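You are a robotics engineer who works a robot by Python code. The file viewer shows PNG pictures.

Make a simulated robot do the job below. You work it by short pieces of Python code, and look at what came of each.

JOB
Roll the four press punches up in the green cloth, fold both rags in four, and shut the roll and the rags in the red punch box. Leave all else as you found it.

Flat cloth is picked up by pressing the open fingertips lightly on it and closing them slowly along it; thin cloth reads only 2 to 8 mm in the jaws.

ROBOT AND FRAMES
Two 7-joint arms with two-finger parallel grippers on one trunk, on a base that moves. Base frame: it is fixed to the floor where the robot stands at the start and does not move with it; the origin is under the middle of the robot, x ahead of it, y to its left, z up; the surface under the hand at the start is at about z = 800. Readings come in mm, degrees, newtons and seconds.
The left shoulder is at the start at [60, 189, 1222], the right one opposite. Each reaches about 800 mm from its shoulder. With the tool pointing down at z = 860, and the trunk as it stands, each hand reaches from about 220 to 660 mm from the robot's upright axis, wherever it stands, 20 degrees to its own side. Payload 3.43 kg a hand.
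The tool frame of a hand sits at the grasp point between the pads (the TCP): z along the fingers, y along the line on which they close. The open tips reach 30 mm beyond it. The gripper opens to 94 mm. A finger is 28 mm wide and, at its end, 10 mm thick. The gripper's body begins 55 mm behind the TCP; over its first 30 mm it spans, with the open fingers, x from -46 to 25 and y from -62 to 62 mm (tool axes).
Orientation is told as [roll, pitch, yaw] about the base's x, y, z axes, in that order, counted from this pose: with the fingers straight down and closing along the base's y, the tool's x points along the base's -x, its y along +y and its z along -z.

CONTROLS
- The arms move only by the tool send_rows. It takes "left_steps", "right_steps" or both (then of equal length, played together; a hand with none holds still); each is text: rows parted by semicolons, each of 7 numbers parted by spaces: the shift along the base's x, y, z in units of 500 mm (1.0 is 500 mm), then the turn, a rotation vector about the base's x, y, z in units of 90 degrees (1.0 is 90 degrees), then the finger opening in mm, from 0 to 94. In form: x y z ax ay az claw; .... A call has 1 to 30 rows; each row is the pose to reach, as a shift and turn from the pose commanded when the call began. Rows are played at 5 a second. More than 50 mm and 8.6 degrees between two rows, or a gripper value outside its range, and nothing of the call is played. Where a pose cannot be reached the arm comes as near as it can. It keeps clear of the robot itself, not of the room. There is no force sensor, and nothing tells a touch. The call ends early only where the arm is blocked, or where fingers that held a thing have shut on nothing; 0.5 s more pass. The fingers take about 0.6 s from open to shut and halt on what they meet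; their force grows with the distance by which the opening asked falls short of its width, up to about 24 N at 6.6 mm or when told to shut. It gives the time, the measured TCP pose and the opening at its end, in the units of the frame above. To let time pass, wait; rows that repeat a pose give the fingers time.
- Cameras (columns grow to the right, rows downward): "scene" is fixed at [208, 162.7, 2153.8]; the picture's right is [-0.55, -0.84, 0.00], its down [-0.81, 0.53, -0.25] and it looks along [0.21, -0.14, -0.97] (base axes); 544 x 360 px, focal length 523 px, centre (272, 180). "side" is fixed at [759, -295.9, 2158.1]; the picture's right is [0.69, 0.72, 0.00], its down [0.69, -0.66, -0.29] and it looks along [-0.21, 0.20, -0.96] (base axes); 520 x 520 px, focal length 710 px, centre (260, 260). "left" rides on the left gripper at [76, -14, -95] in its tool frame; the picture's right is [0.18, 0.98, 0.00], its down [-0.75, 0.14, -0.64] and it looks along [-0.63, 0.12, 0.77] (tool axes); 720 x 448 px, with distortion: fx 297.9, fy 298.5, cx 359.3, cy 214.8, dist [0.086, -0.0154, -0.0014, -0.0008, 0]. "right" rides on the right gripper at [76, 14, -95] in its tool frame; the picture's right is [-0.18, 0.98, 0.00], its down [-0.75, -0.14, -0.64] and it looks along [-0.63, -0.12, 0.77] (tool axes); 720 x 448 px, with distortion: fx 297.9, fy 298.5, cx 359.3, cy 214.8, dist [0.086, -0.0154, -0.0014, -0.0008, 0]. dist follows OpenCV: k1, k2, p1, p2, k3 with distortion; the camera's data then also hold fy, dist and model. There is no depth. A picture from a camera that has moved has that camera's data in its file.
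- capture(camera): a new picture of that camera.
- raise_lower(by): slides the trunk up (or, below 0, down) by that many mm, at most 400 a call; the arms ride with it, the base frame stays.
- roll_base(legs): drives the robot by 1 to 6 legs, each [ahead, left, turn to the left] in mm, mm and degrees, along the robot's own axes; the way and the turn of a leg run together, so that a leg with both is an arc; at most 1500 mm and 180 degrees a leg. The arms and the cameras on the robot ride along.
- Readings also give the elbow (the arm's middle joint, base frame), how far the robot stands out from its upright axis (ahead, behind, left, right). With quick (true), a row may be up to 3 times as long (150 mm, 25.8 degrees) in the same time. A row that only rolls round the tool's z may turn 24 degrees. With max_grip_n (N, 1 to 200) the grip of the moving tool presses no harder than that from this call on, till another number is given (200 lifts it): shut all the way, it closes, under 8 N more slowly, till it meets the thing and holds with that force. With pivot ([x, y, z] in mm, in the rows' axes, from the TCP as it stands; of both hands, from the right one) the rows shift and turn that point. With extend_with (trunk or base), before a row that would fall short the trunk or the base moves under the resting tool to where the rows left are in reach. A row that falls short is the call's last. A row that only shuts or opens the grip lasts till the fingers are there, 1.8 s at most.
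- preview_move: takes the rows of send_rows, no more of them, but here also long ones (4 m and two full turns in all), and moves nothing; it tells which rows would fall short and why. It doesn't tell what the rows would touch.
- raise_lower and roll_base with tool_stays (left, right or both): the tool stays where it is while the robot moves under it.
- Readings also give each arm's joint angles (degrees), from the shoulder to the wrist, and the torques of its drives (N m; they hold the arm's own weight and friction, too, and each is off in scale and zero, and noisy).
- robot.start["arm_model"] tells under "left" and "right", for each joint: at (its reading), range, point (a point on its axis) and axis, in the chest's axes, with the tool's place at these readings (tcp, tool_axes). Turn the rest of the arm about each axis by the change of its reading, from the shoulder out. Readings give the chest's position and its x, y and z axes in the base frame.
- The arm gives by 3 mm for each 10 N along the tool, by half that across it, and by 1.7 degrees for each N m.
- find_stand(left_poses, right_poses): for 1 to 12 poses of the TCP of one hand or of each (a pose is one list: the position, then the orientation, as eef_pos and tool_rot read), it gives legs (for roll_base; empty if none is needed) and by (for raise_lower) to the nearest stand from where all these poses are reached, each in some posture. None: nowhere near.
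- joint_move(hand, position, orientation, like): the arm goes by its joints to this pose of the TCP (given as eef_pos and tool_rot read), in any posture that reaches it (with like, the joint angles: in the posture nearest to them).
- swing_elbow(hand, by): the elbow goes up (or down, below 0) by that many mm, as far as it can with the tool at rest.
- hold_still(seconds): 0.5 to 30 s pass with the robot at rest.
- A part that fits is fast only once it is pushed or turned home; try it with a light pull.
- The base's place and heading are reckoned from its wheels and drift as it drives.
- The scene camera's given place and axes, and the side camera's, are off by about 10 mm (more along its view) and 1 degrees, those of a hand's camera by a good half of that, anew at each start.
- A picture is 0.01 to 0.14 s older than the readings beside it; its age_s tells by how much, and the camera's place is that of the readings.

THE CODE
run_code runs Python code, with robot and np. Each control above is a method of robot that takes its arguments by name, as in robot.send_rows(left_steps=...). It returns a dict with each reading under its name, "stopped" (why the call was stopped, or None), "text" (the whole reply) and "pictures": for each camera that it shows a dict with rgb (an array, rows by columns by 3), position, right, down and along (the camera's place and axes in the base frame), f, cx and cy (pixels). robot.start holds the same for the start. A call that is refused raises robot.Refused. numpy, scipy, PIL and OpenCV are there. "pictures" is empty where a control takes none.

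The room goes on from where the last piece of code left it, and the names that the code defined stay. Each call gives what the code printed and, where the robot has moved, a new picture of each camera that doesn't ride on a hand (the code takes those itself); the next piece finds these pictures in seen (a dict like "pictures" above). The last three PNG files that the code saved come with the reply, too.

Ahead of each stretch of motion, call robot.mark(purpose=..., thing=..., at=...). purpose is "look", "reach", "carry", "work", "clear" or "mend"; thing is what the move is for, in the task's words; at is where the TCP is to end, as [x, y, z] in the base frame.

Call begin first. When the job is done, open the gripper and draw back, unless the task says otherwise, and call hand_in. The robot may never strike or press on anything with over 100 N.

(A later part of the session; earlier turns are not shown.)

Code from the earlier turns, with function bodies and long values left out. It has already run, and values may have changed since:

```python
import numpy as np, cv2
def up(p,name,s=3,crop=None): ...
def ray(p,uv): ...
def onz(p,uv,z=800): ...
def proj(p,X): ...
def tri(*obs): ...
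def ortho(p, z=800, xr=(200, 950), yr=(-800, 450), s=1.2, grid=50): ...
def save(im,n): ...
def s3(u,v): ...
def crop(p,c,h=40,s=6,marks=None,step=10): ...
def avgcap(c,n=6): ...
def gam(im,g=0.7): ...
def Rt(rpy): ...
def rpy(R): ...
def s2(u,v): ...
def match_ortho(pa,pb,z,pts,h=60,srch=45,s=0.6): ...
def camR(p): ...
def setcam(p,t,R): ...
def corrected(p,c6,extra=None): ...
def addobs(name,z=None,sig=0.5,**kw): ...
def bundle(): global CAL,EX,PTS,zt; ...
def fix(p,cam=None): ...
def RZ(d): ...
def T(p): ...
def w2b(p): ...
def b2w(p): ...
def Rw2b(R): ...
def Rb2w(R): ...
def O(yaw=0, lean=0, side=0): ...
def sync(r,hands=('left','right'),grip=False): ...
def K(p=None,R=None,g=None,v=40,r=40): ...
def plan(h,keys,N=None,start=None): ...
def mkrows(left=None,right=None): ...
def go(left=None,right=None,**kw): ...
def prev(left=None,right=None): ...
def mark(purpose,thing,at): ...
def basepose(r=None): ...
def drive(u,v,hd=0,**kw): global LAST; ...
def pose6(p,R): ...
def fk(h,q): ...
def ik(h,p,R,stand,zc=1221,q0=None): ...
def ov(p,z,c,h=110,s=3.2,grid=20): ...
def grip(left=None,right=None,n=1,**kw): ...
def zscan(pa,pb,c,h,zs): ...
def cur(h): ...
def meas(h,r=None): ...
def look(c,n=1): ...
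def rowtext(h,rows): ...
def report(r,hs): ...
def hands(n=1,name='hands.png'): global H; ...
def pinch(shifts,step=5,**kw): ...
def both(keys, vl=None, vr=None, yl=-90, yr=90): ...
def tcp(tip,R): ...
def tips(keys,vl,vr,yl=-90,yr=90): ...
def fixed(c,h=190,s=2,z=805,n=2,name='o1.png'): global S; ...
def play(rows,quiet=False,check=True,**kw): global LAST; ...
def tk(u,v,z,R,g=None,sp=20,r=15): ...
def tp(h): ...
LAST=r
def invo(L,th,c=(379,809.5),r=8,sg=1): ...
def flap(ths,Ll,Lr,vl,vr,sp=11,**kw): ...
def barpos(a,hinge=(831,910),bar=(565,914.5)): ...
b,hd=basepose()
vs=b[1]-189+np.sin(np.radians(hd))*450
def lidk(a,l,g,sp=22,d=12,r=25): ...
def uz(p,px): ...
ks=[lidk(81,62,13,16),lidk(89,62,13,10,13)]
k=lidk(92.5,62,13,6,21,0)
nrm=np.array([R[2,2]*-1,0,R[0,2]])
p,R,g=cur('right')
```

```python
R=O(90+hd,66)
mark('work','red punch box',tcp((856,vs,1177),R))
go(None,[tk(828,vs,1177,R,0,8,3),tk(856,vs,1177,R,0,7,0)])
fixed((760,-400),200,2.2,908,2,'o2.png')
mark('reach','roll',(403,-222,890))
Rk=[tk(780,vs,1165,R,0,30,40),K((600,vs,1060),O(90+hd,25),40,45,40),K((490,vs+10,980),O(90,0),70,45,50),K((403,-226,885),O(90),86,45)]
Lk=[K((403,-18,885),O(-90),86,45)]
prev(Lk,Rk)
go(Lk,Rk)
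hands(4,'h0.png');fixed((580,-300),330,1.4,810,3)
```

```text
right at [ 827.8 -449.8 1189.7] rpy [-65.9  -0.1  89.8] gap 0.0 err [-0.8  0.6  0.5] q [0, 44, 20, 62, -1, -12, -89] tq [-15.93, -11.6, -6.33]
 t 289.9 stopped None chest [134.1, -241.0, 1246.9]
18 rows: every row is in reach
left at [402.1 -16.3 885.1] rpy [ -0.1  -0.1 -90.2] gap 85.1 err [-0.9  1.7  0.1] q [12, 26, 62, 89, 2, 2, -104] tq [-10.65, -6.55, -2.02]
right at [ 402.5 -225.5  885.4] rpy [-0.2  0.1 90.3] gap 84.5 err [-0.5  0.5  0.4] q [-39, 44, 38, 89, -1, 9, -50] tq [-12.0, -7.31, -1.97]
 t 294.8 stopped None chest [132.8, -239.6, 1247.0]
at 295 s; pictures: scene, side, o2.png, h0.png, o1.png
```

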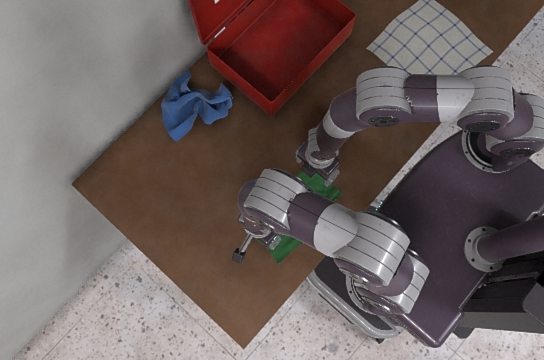

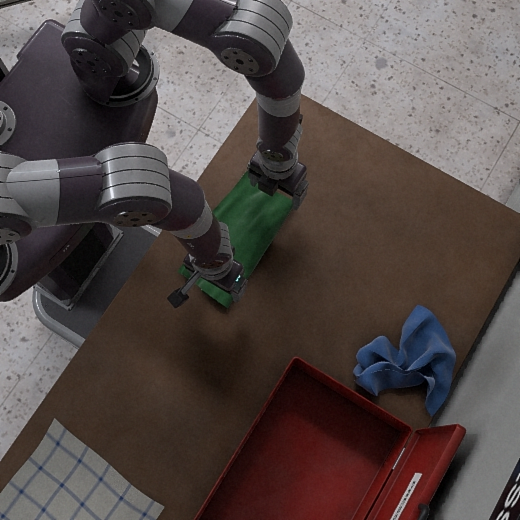

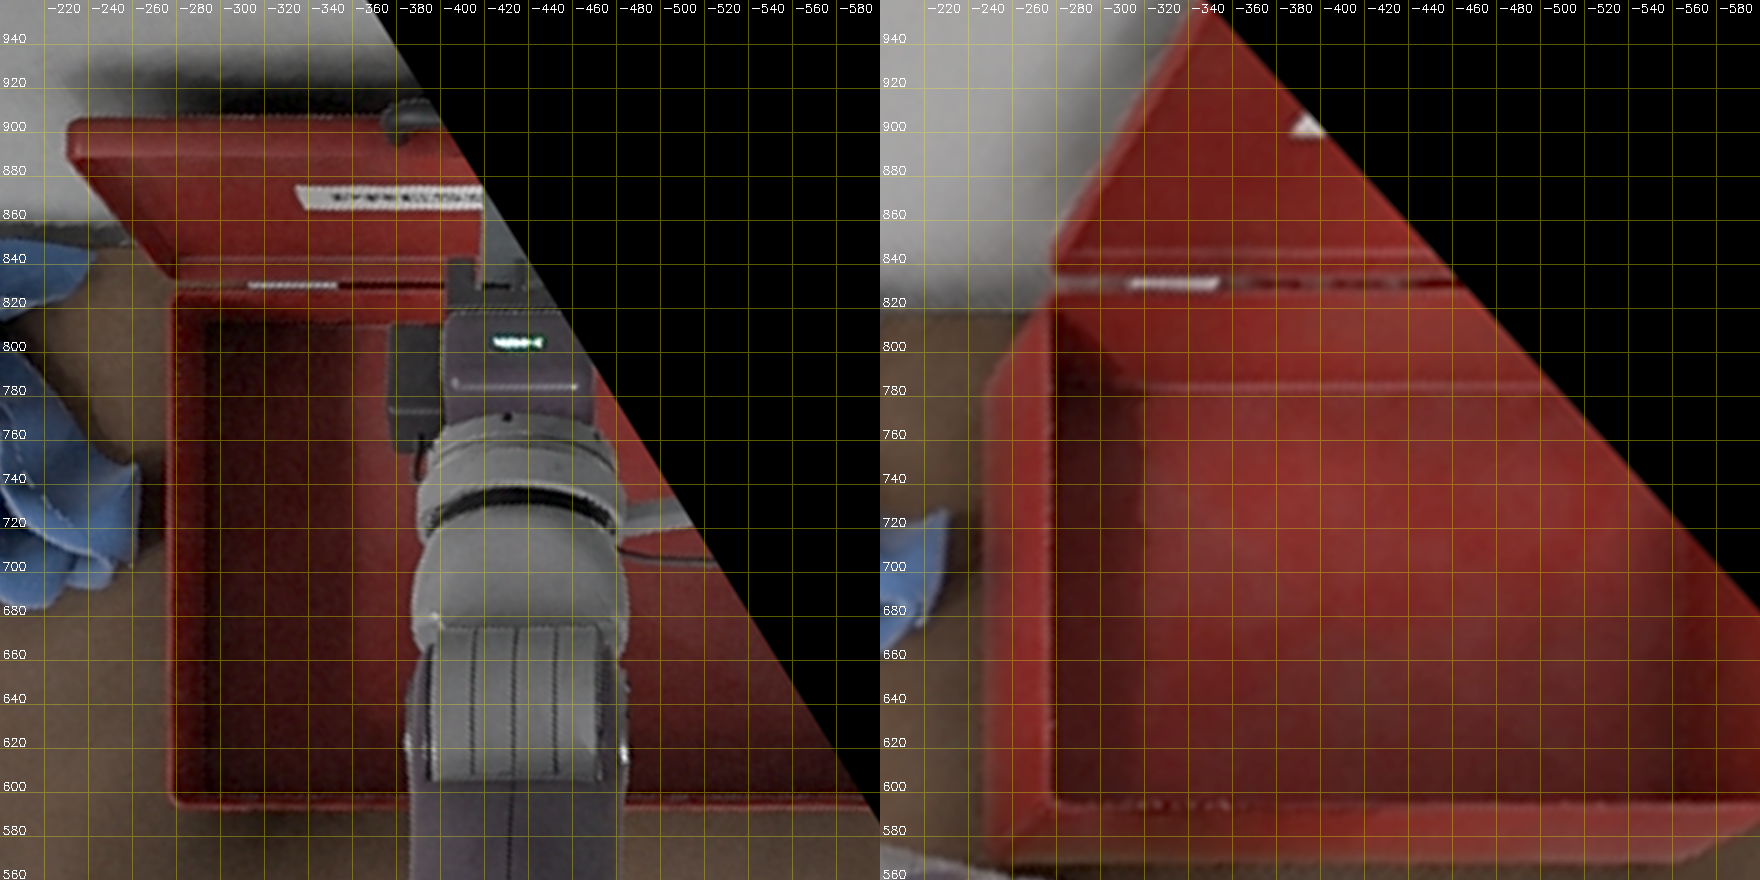

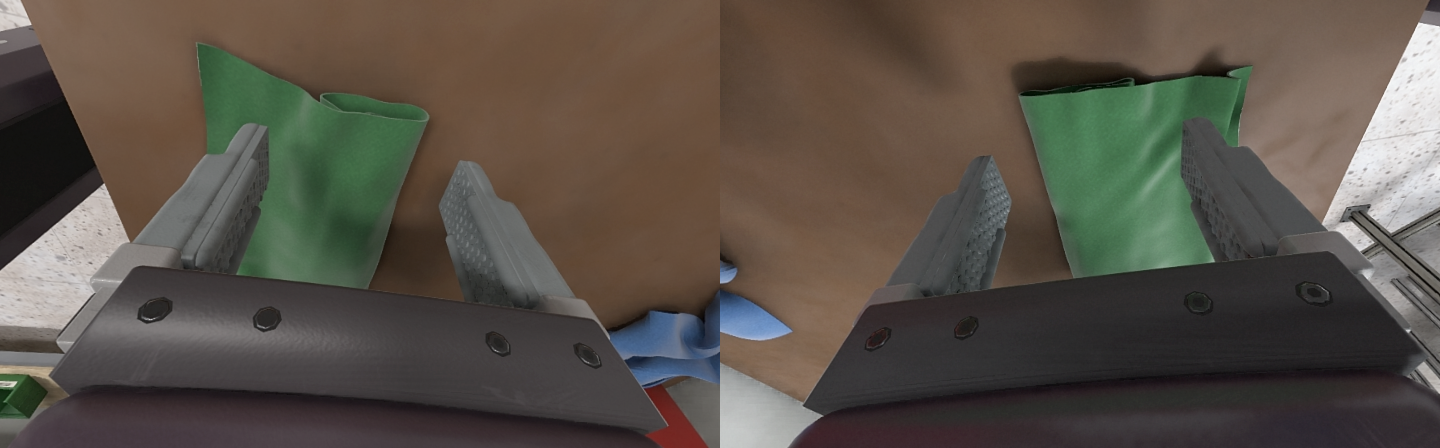

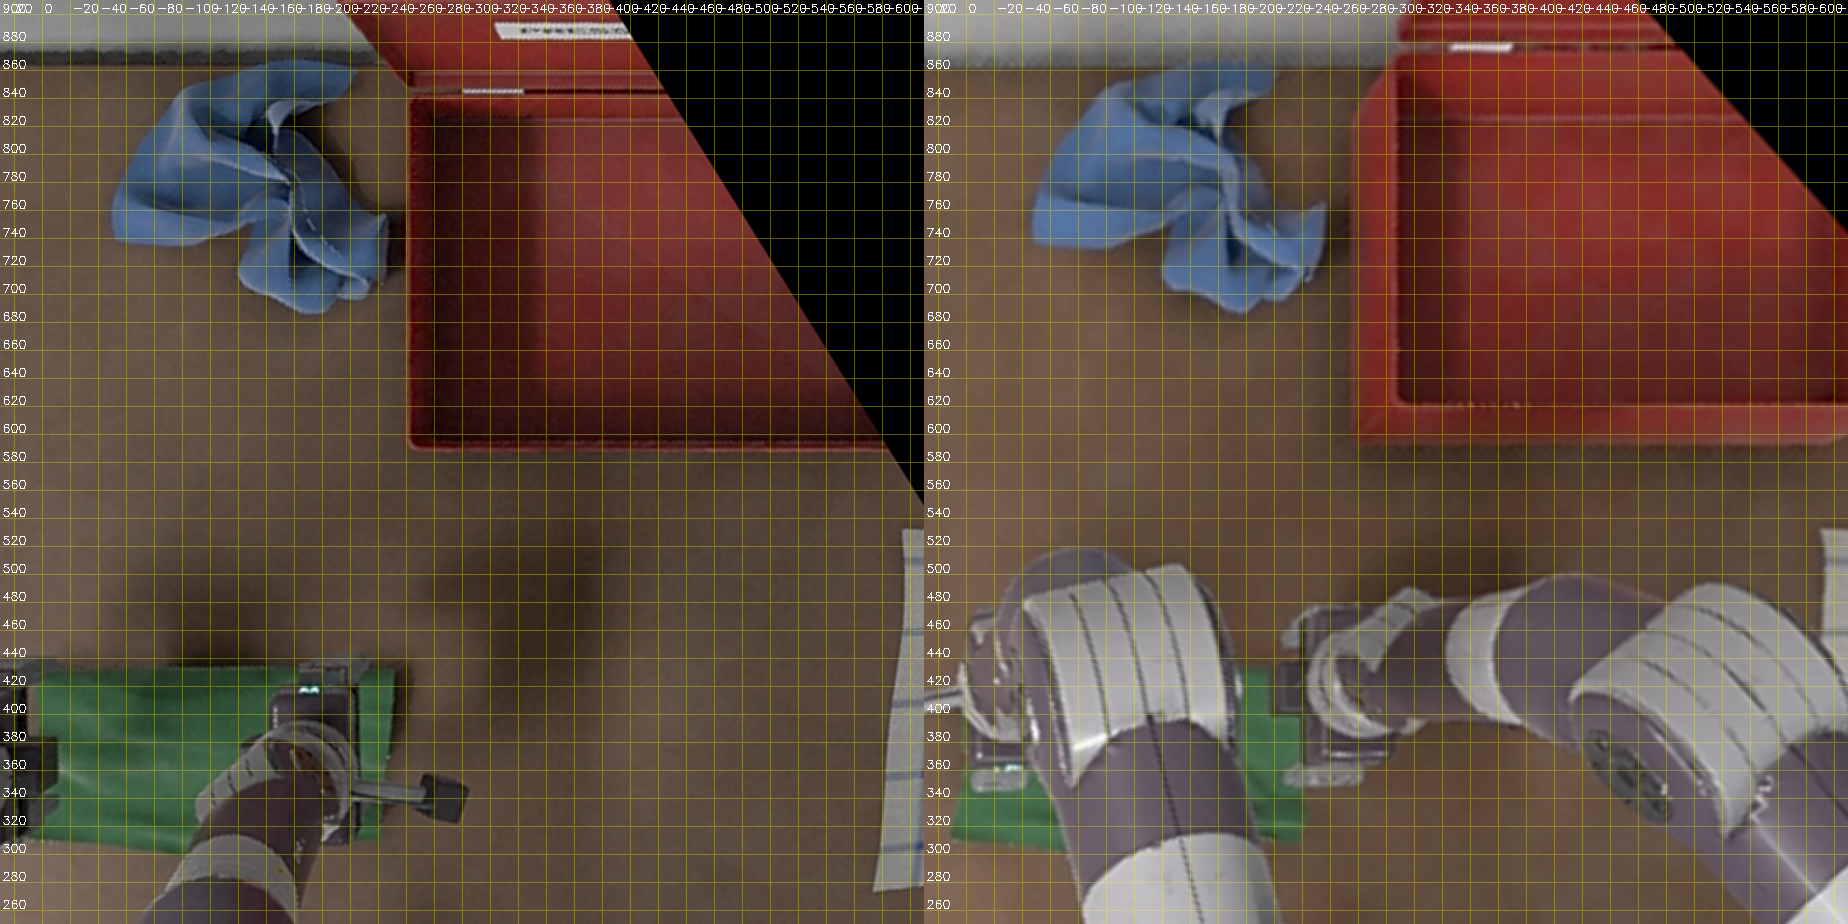

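```python
save(gam(np.hstack([ortho(H['left'],810,(280,470),(-130,40),4.8,10),ortho(H['right'],810,(280,470),(-280,-110),4.8,10)]),.6),'o2.png')
save(np.hstack([gam(crop(H['left'],(330,130),(135,110),3.6),.7),gam(crop(H['right'],(410,130),(135,110),3.6),.7)]),'o1.png')
for st in[(130,-446,0),(160,-446,0)]:
  for u,z,l in[(765,990,12),(765,880,12),(765,880,5),(680,812,0),(680,812,5)]:
    R=O(-90,l);print(st,u,z,l,ik('left',tcp((u,-343,z),R),R,st,1247))
```

```text
(130, -446, 0) 765 990 12 (0.0, array([ -9.,  49.,  41.,  28.,  -2.,  50., -80.]))
(130, -446, 0) 765 880 12 (0.0, array([ -9.,  76.,   6.,  52.,  -3.,  34., -78.]))
(130, -446, 0) 765 880 5 (0.0, array([ -9.,  83.,   6.,  34.,  -1.,  52., -81.]))
(130, -446, 0) 680 812 0 (0.0, array([-10.,  69.,  40.,  27.,   0.,  44., -80.]))
(130, -446, 0) 680 812 5 (0.0, array([-10.,  63.,  47.,  30.,  -1.,  35., -79.]))
(160, -446, 0) 765 990 12 (0.0, array([-10.,  39.,  50.,  34.,  -3.,  45., -79.]))
(160, -446, 0) 765 880 12 (0.0, array([-10.,  65.,  19.,  56.,  -4.,  28., -77.]))
(160, -446, 0) 765 880 5 (0.0, array([ -9.,  66.,  34.,  26.,  -1.,  48., -80.]))
(160, -446, 0) 680 812 0 (0.0, array([-10.,  65.,  34.,  49.,   0.,  32., -80.]))
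(160, -446, 0) 680 812 5 (0.0, array([-11.,  66.,  24.,  65.,  -3.,  20., -77.]))
at 295 s; pictures: o2.png, o1.png
```

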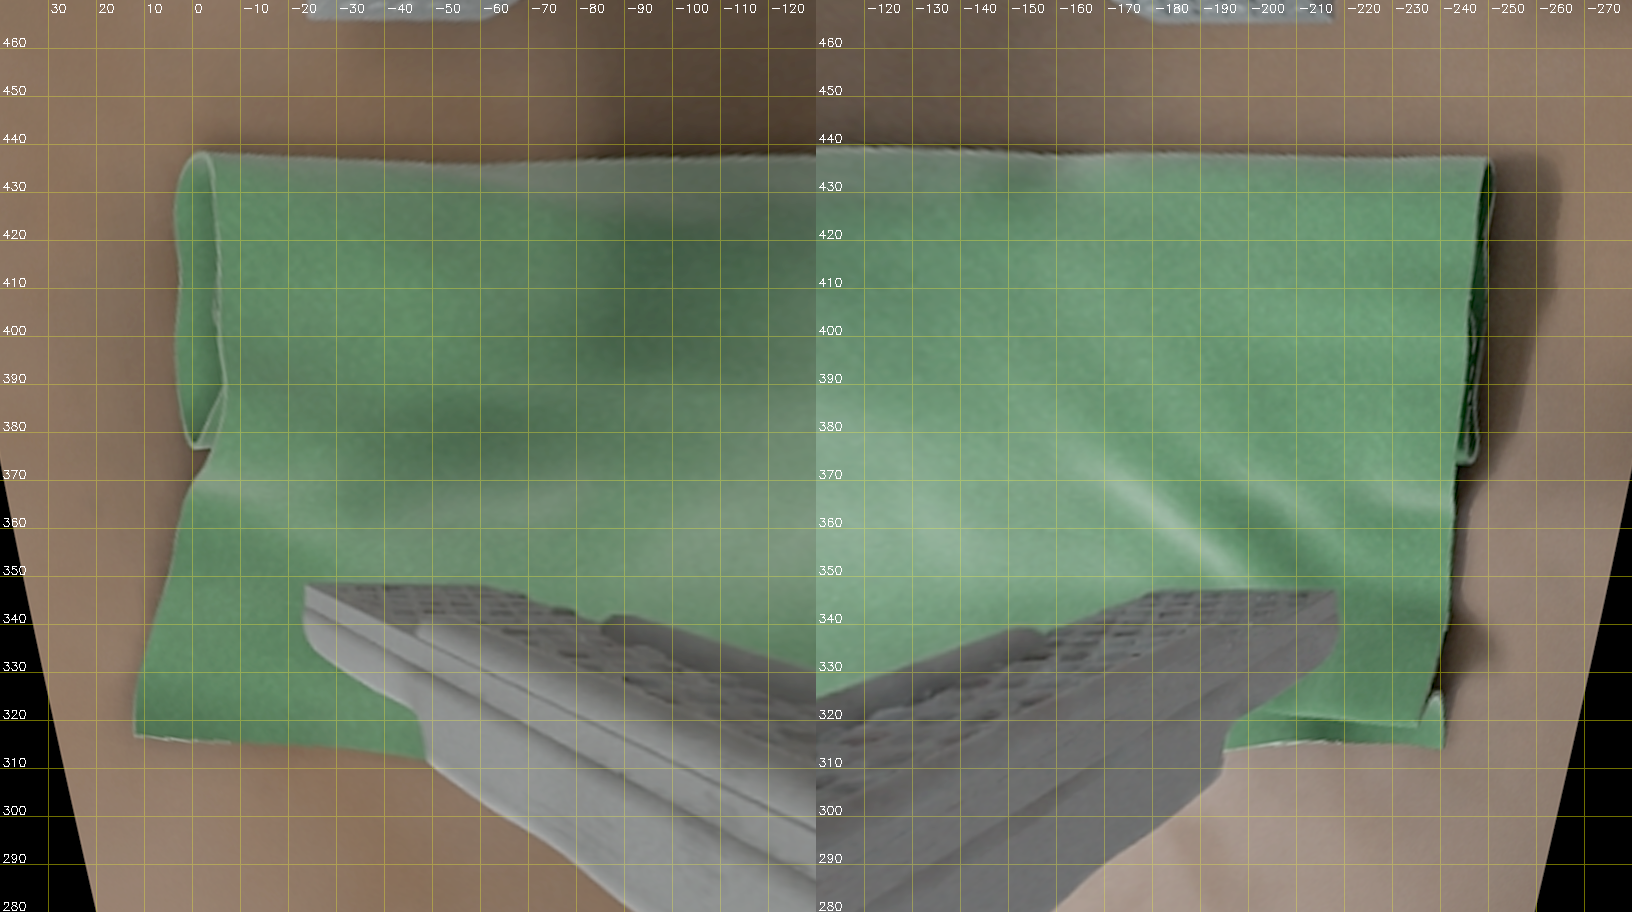

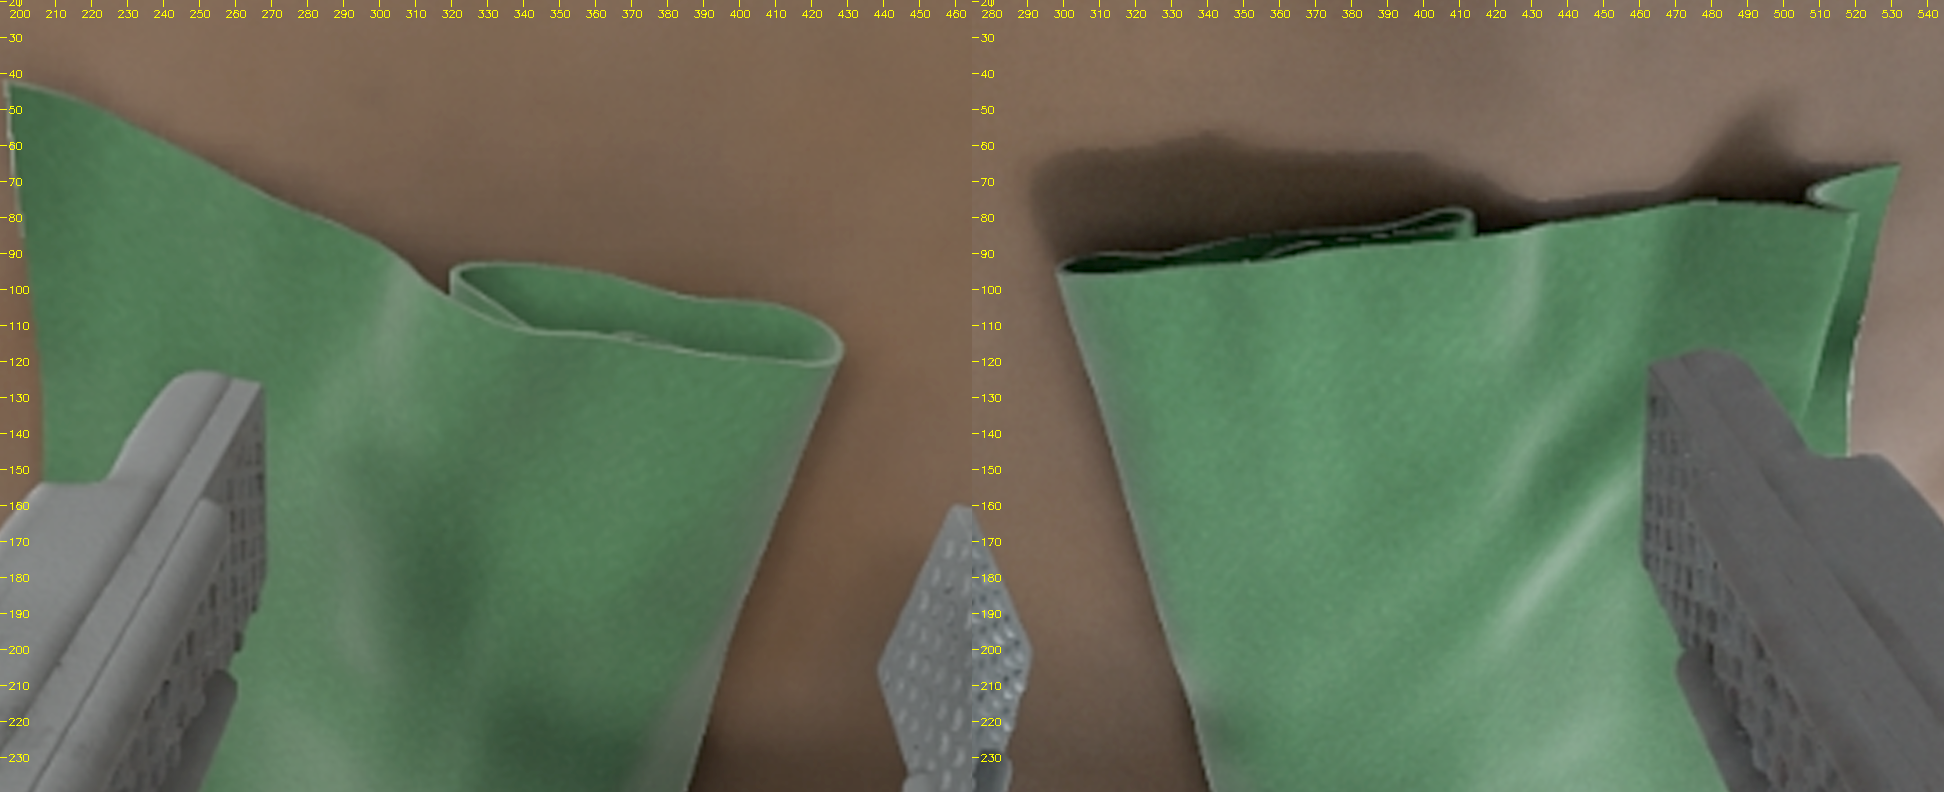

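```python
mark('reach','roll',(406,-21,834))
go([K((406,-20,858),None,82,v=18,r=6),K((406,-20,834.2),v=9)],[K((406,-231,858),None,84,v=18,r=6),K((406,-231,834.2),v=9)])
hands(1,'h1.png')
mark('work','roll',(406,-24,834))
pinch({'left':(0,-4,0),'right':(0,3,0)},step=9)
hands(2,'h0.png');fixed((400,-120),160,2.8,815,3)
```

```text
left at [405.7 -18.8 834.4] rpy [ -0.1  -0.1 -90.2] gap 82.2 err [-0.3  1.2  0.2] q [11, 36, 67, 77, 4, 1, -105] tq [-10.36, -6.61, -2.04]
right at [ 405.7 -230.4  834.8] rpy [-0.2  0.1 90.3] gap 84.5 err [-0.3  0.6  0.6] q [-38, 54, 39, 82, -2, 6, -50] tq [-12.66, -6.85, -1.45]
 t 297.1 stopped None chest [132.8, -239.5, 1247.0]
left at [405.2 -23.3 834.4] rpy [  0.1   0.  -90.1] gap 8.3 err [-0.8  0.7  0.2] q [10, 35, 67, 78, 4, 0, -104] tq [-10.9, -6.84, -1.72]
right at [ 406.2 -227.3  835.2] rpy [-0.1  0.1 90. ] gap 7.0 err [0.2 0.7 1. ] q [-38, 54, 37, 83, -1, 6, -51] tq [-12.0, -6.3, -1.34]
 t 307.9 stopped None chest [132.5, -239.6, 1244.2]
at 309 s; pictures: scene, side, h1.png, h0.png, o1.png
```

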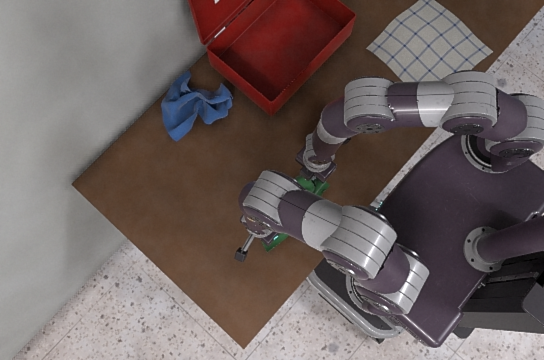

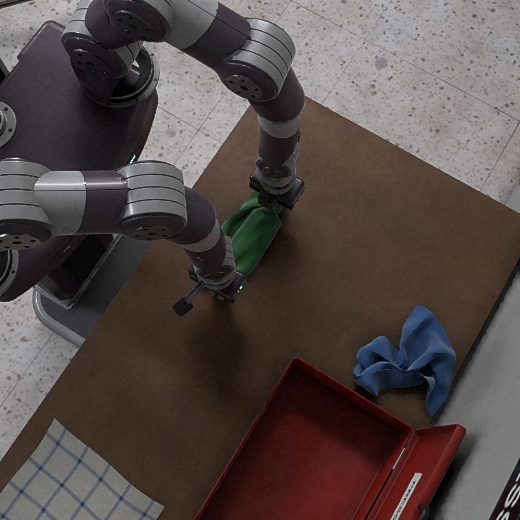

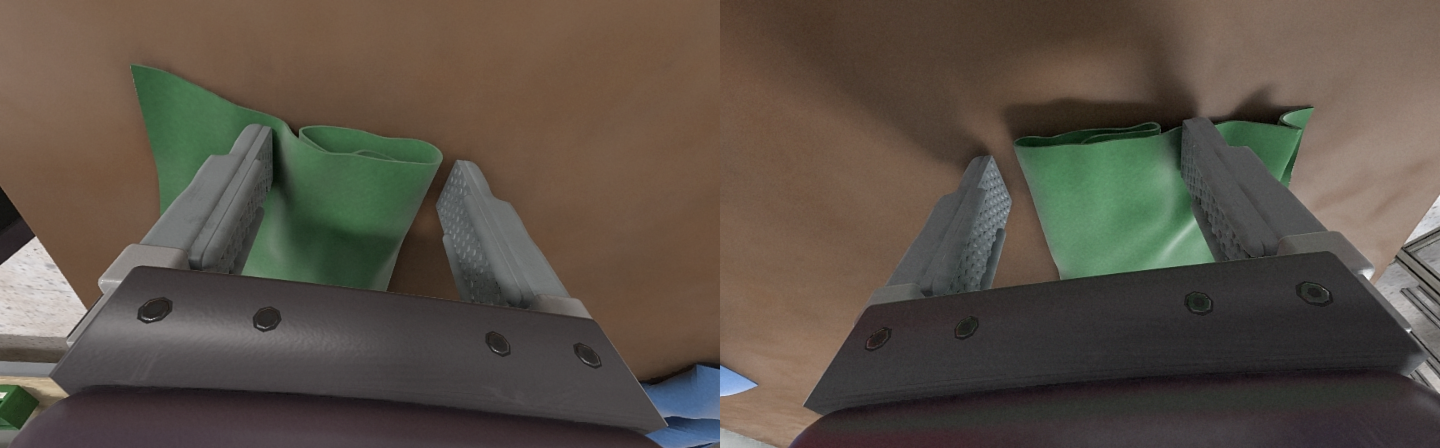

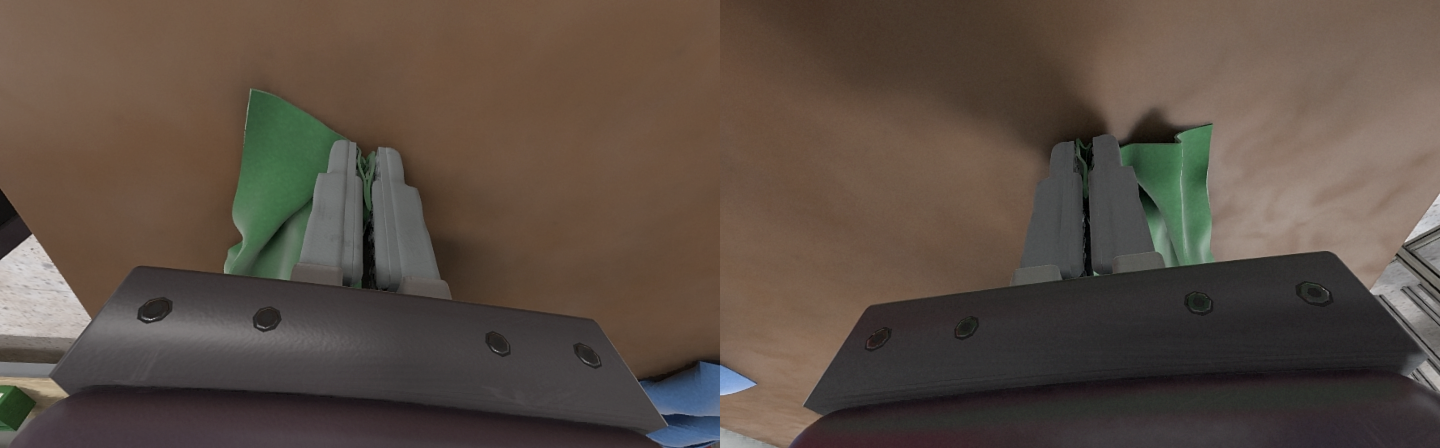

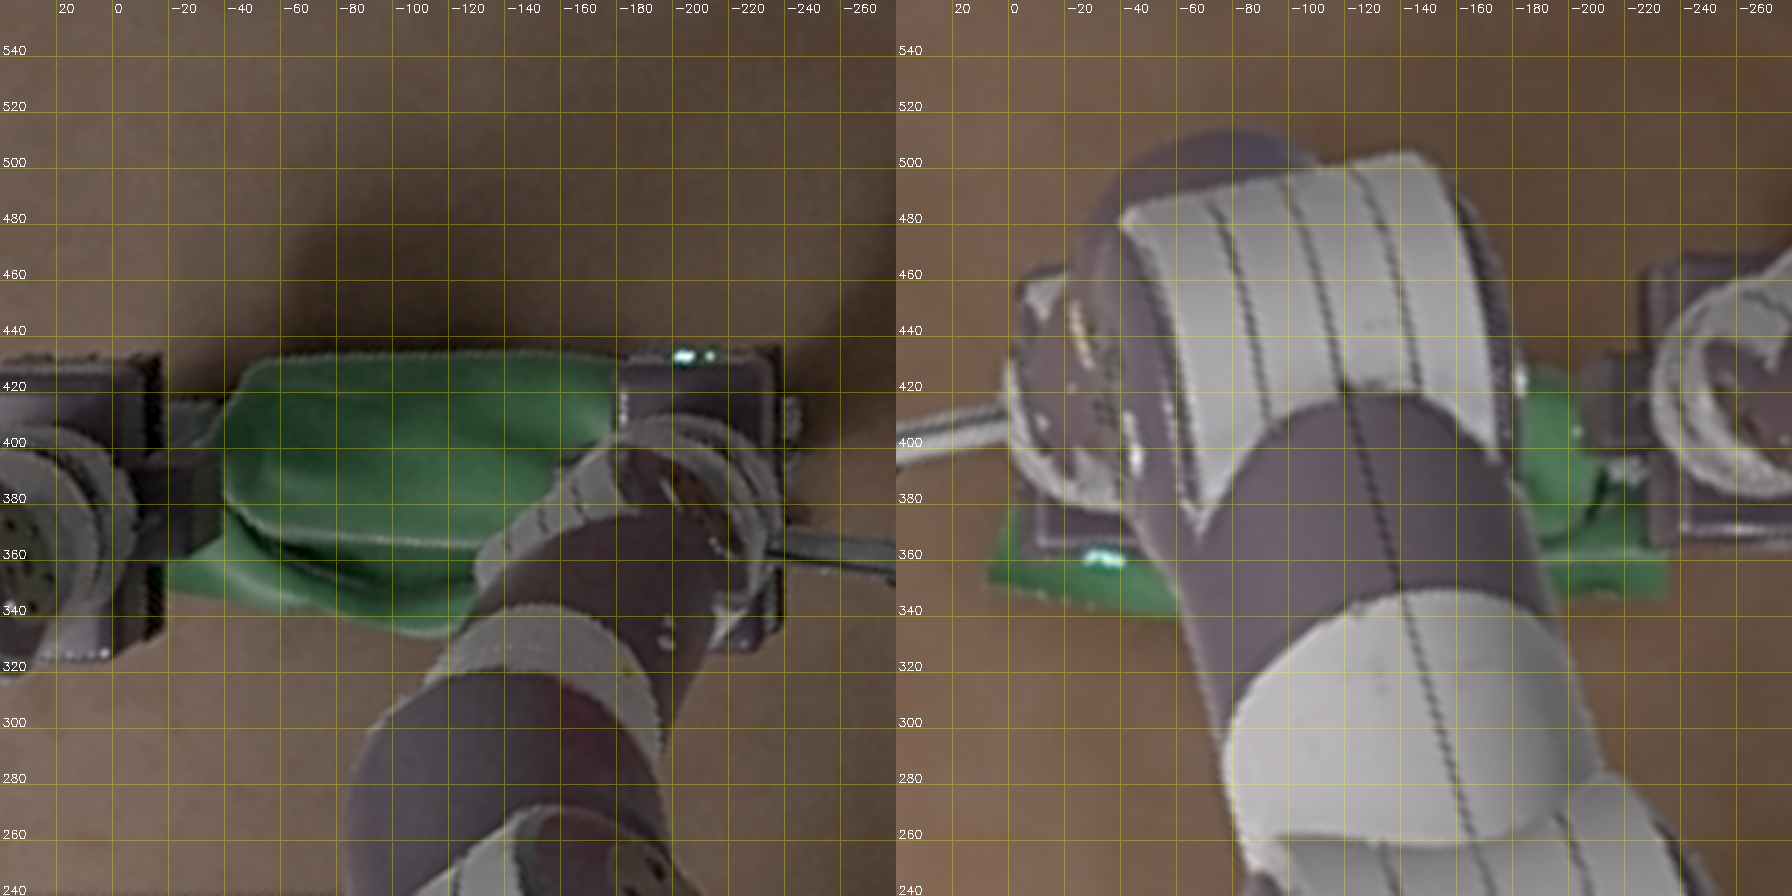

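```python
mark('carry','roll',(406,-24,900))
go([K((406,-24,862),v=8)],[K((406,-228,862),v=8)])
hands(2,'h1.png')
if LAST['left_finger_gap']>6 and LAST['right_finger_gap']>5:
    go([K((420,-24,905),v=12)],[K((420,-228,905),v=12)])
hands(2,'h0.png');fixed((410,-120),160,2.8,865,3)
```

```text
left at [405.4 -23.5 862.1] rpy [  0.    0.  -90.1] gap 8.0 err [-0.6  0.5  0.1] q [10, 26, 72, 78, 0, 4, -100] tq [-11.6, -7.56, -2.65]
right at [ 405.  -227.4  863.1] rpy [-0.1  0.1 90. ] gap 6.7 err [-1.   0.6  1.1] q [-38, 49, 37, 87, -1, 7, -50] tq [-13.03, -7.27, -1.41]
 t 311.4 stopped None chest [133.2, -239.3, 1246.5]
left at [419.4 -23.1 905. ] rpy [  0.2   0.  -90.1] gap 6.4 err [-0.6  0.9  0. ] q [10, 18, 69, 83, 0, 9, -100] tq [-10.33, -8.0, -2.64]
right at [ 419.5 -228.2  905.7] rpy [-0.1  0.1 90. ] gap 6.7 err [-0.5 -0.2  0.7] q [-37, 42, 35, 90, -1, 12, -52] tq [-12.57, -7.47, -2.13]
 t 314.0 stopped None chest [132.9, -239.5, 1246.6]
at 316 s; pictures: scene, side, h1.png, h0.png, o1.png
```

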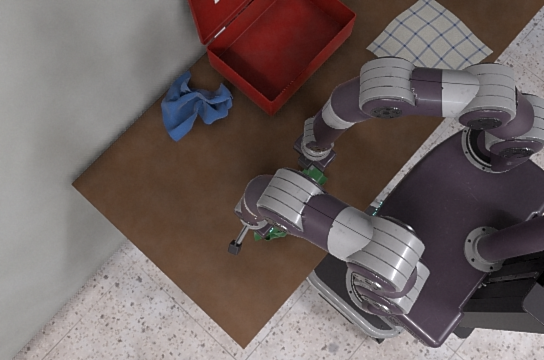

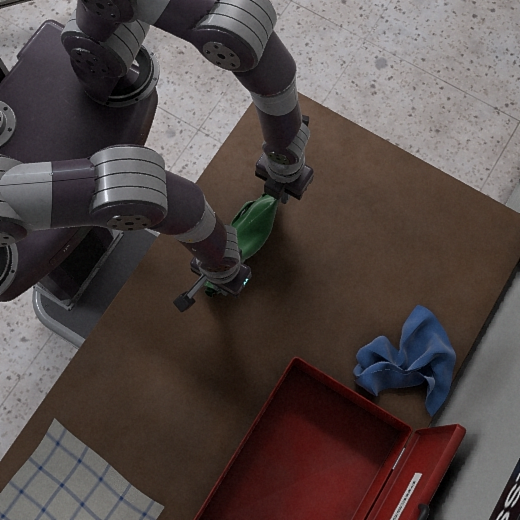

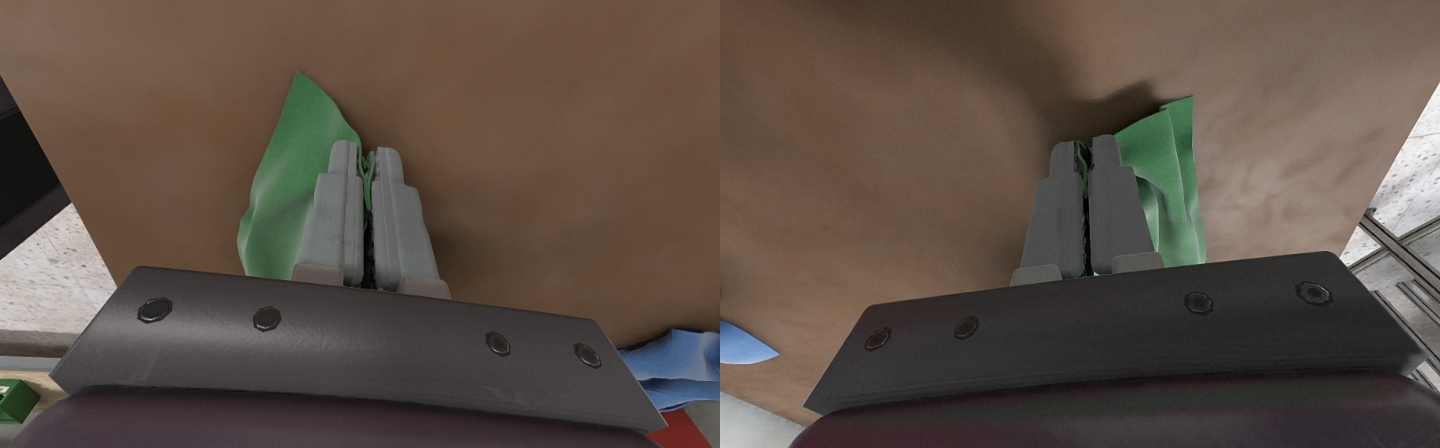

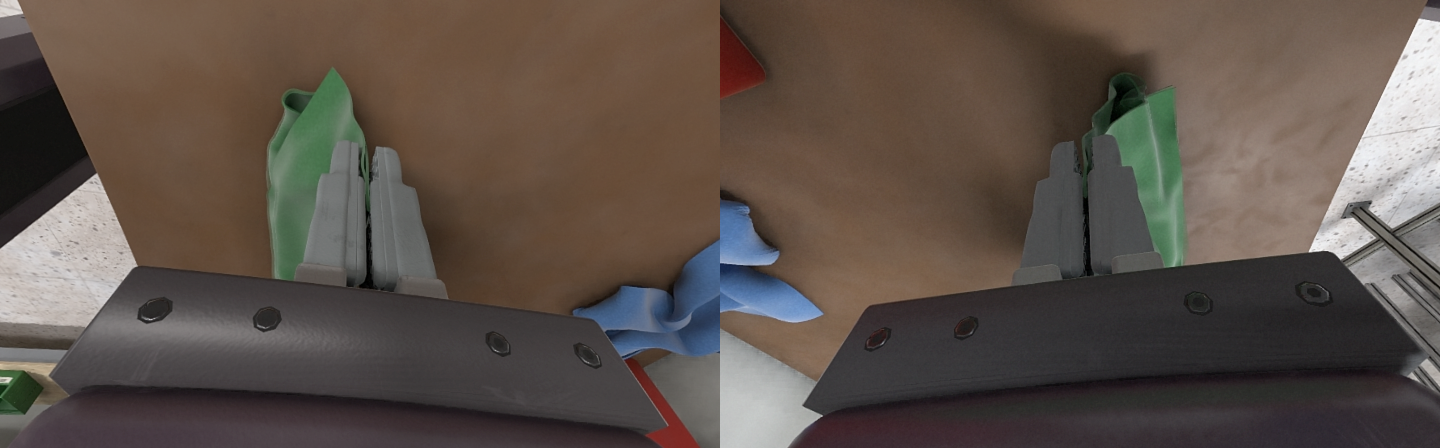

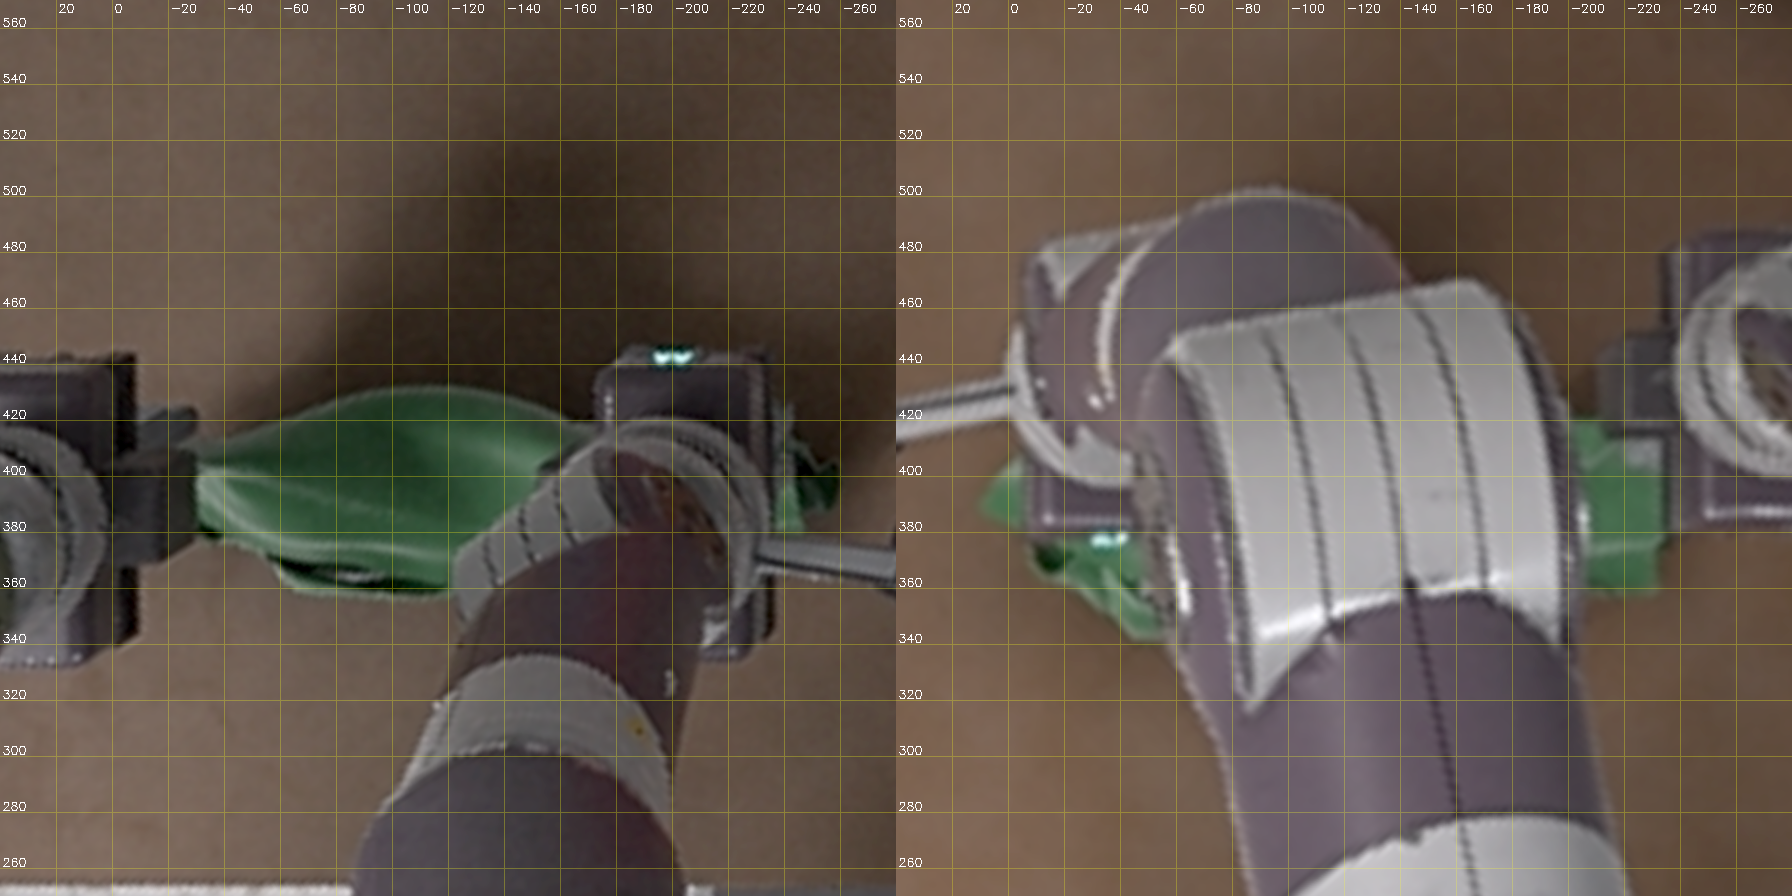

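```python
hands(6,'h0.png');S={k:look(k,8) for k in('scene','side')}
save(np.hstack([gam(crop(H['left'],(320,165),(100,115),4.2),.65),gam(crop(H['right'],(410,165),(100,115),4.2),.65)]),'o1.png')
save(gam(np.vstack([ortho(S['side'],812,(310,440),(-270,30),6,20),ortho(S['scene'],812,(310,440),(-270,30),6,20)]),.55),'o2.png')
```

```text
at 322 s; pictures: h0.png, o1.png, o2.png
```

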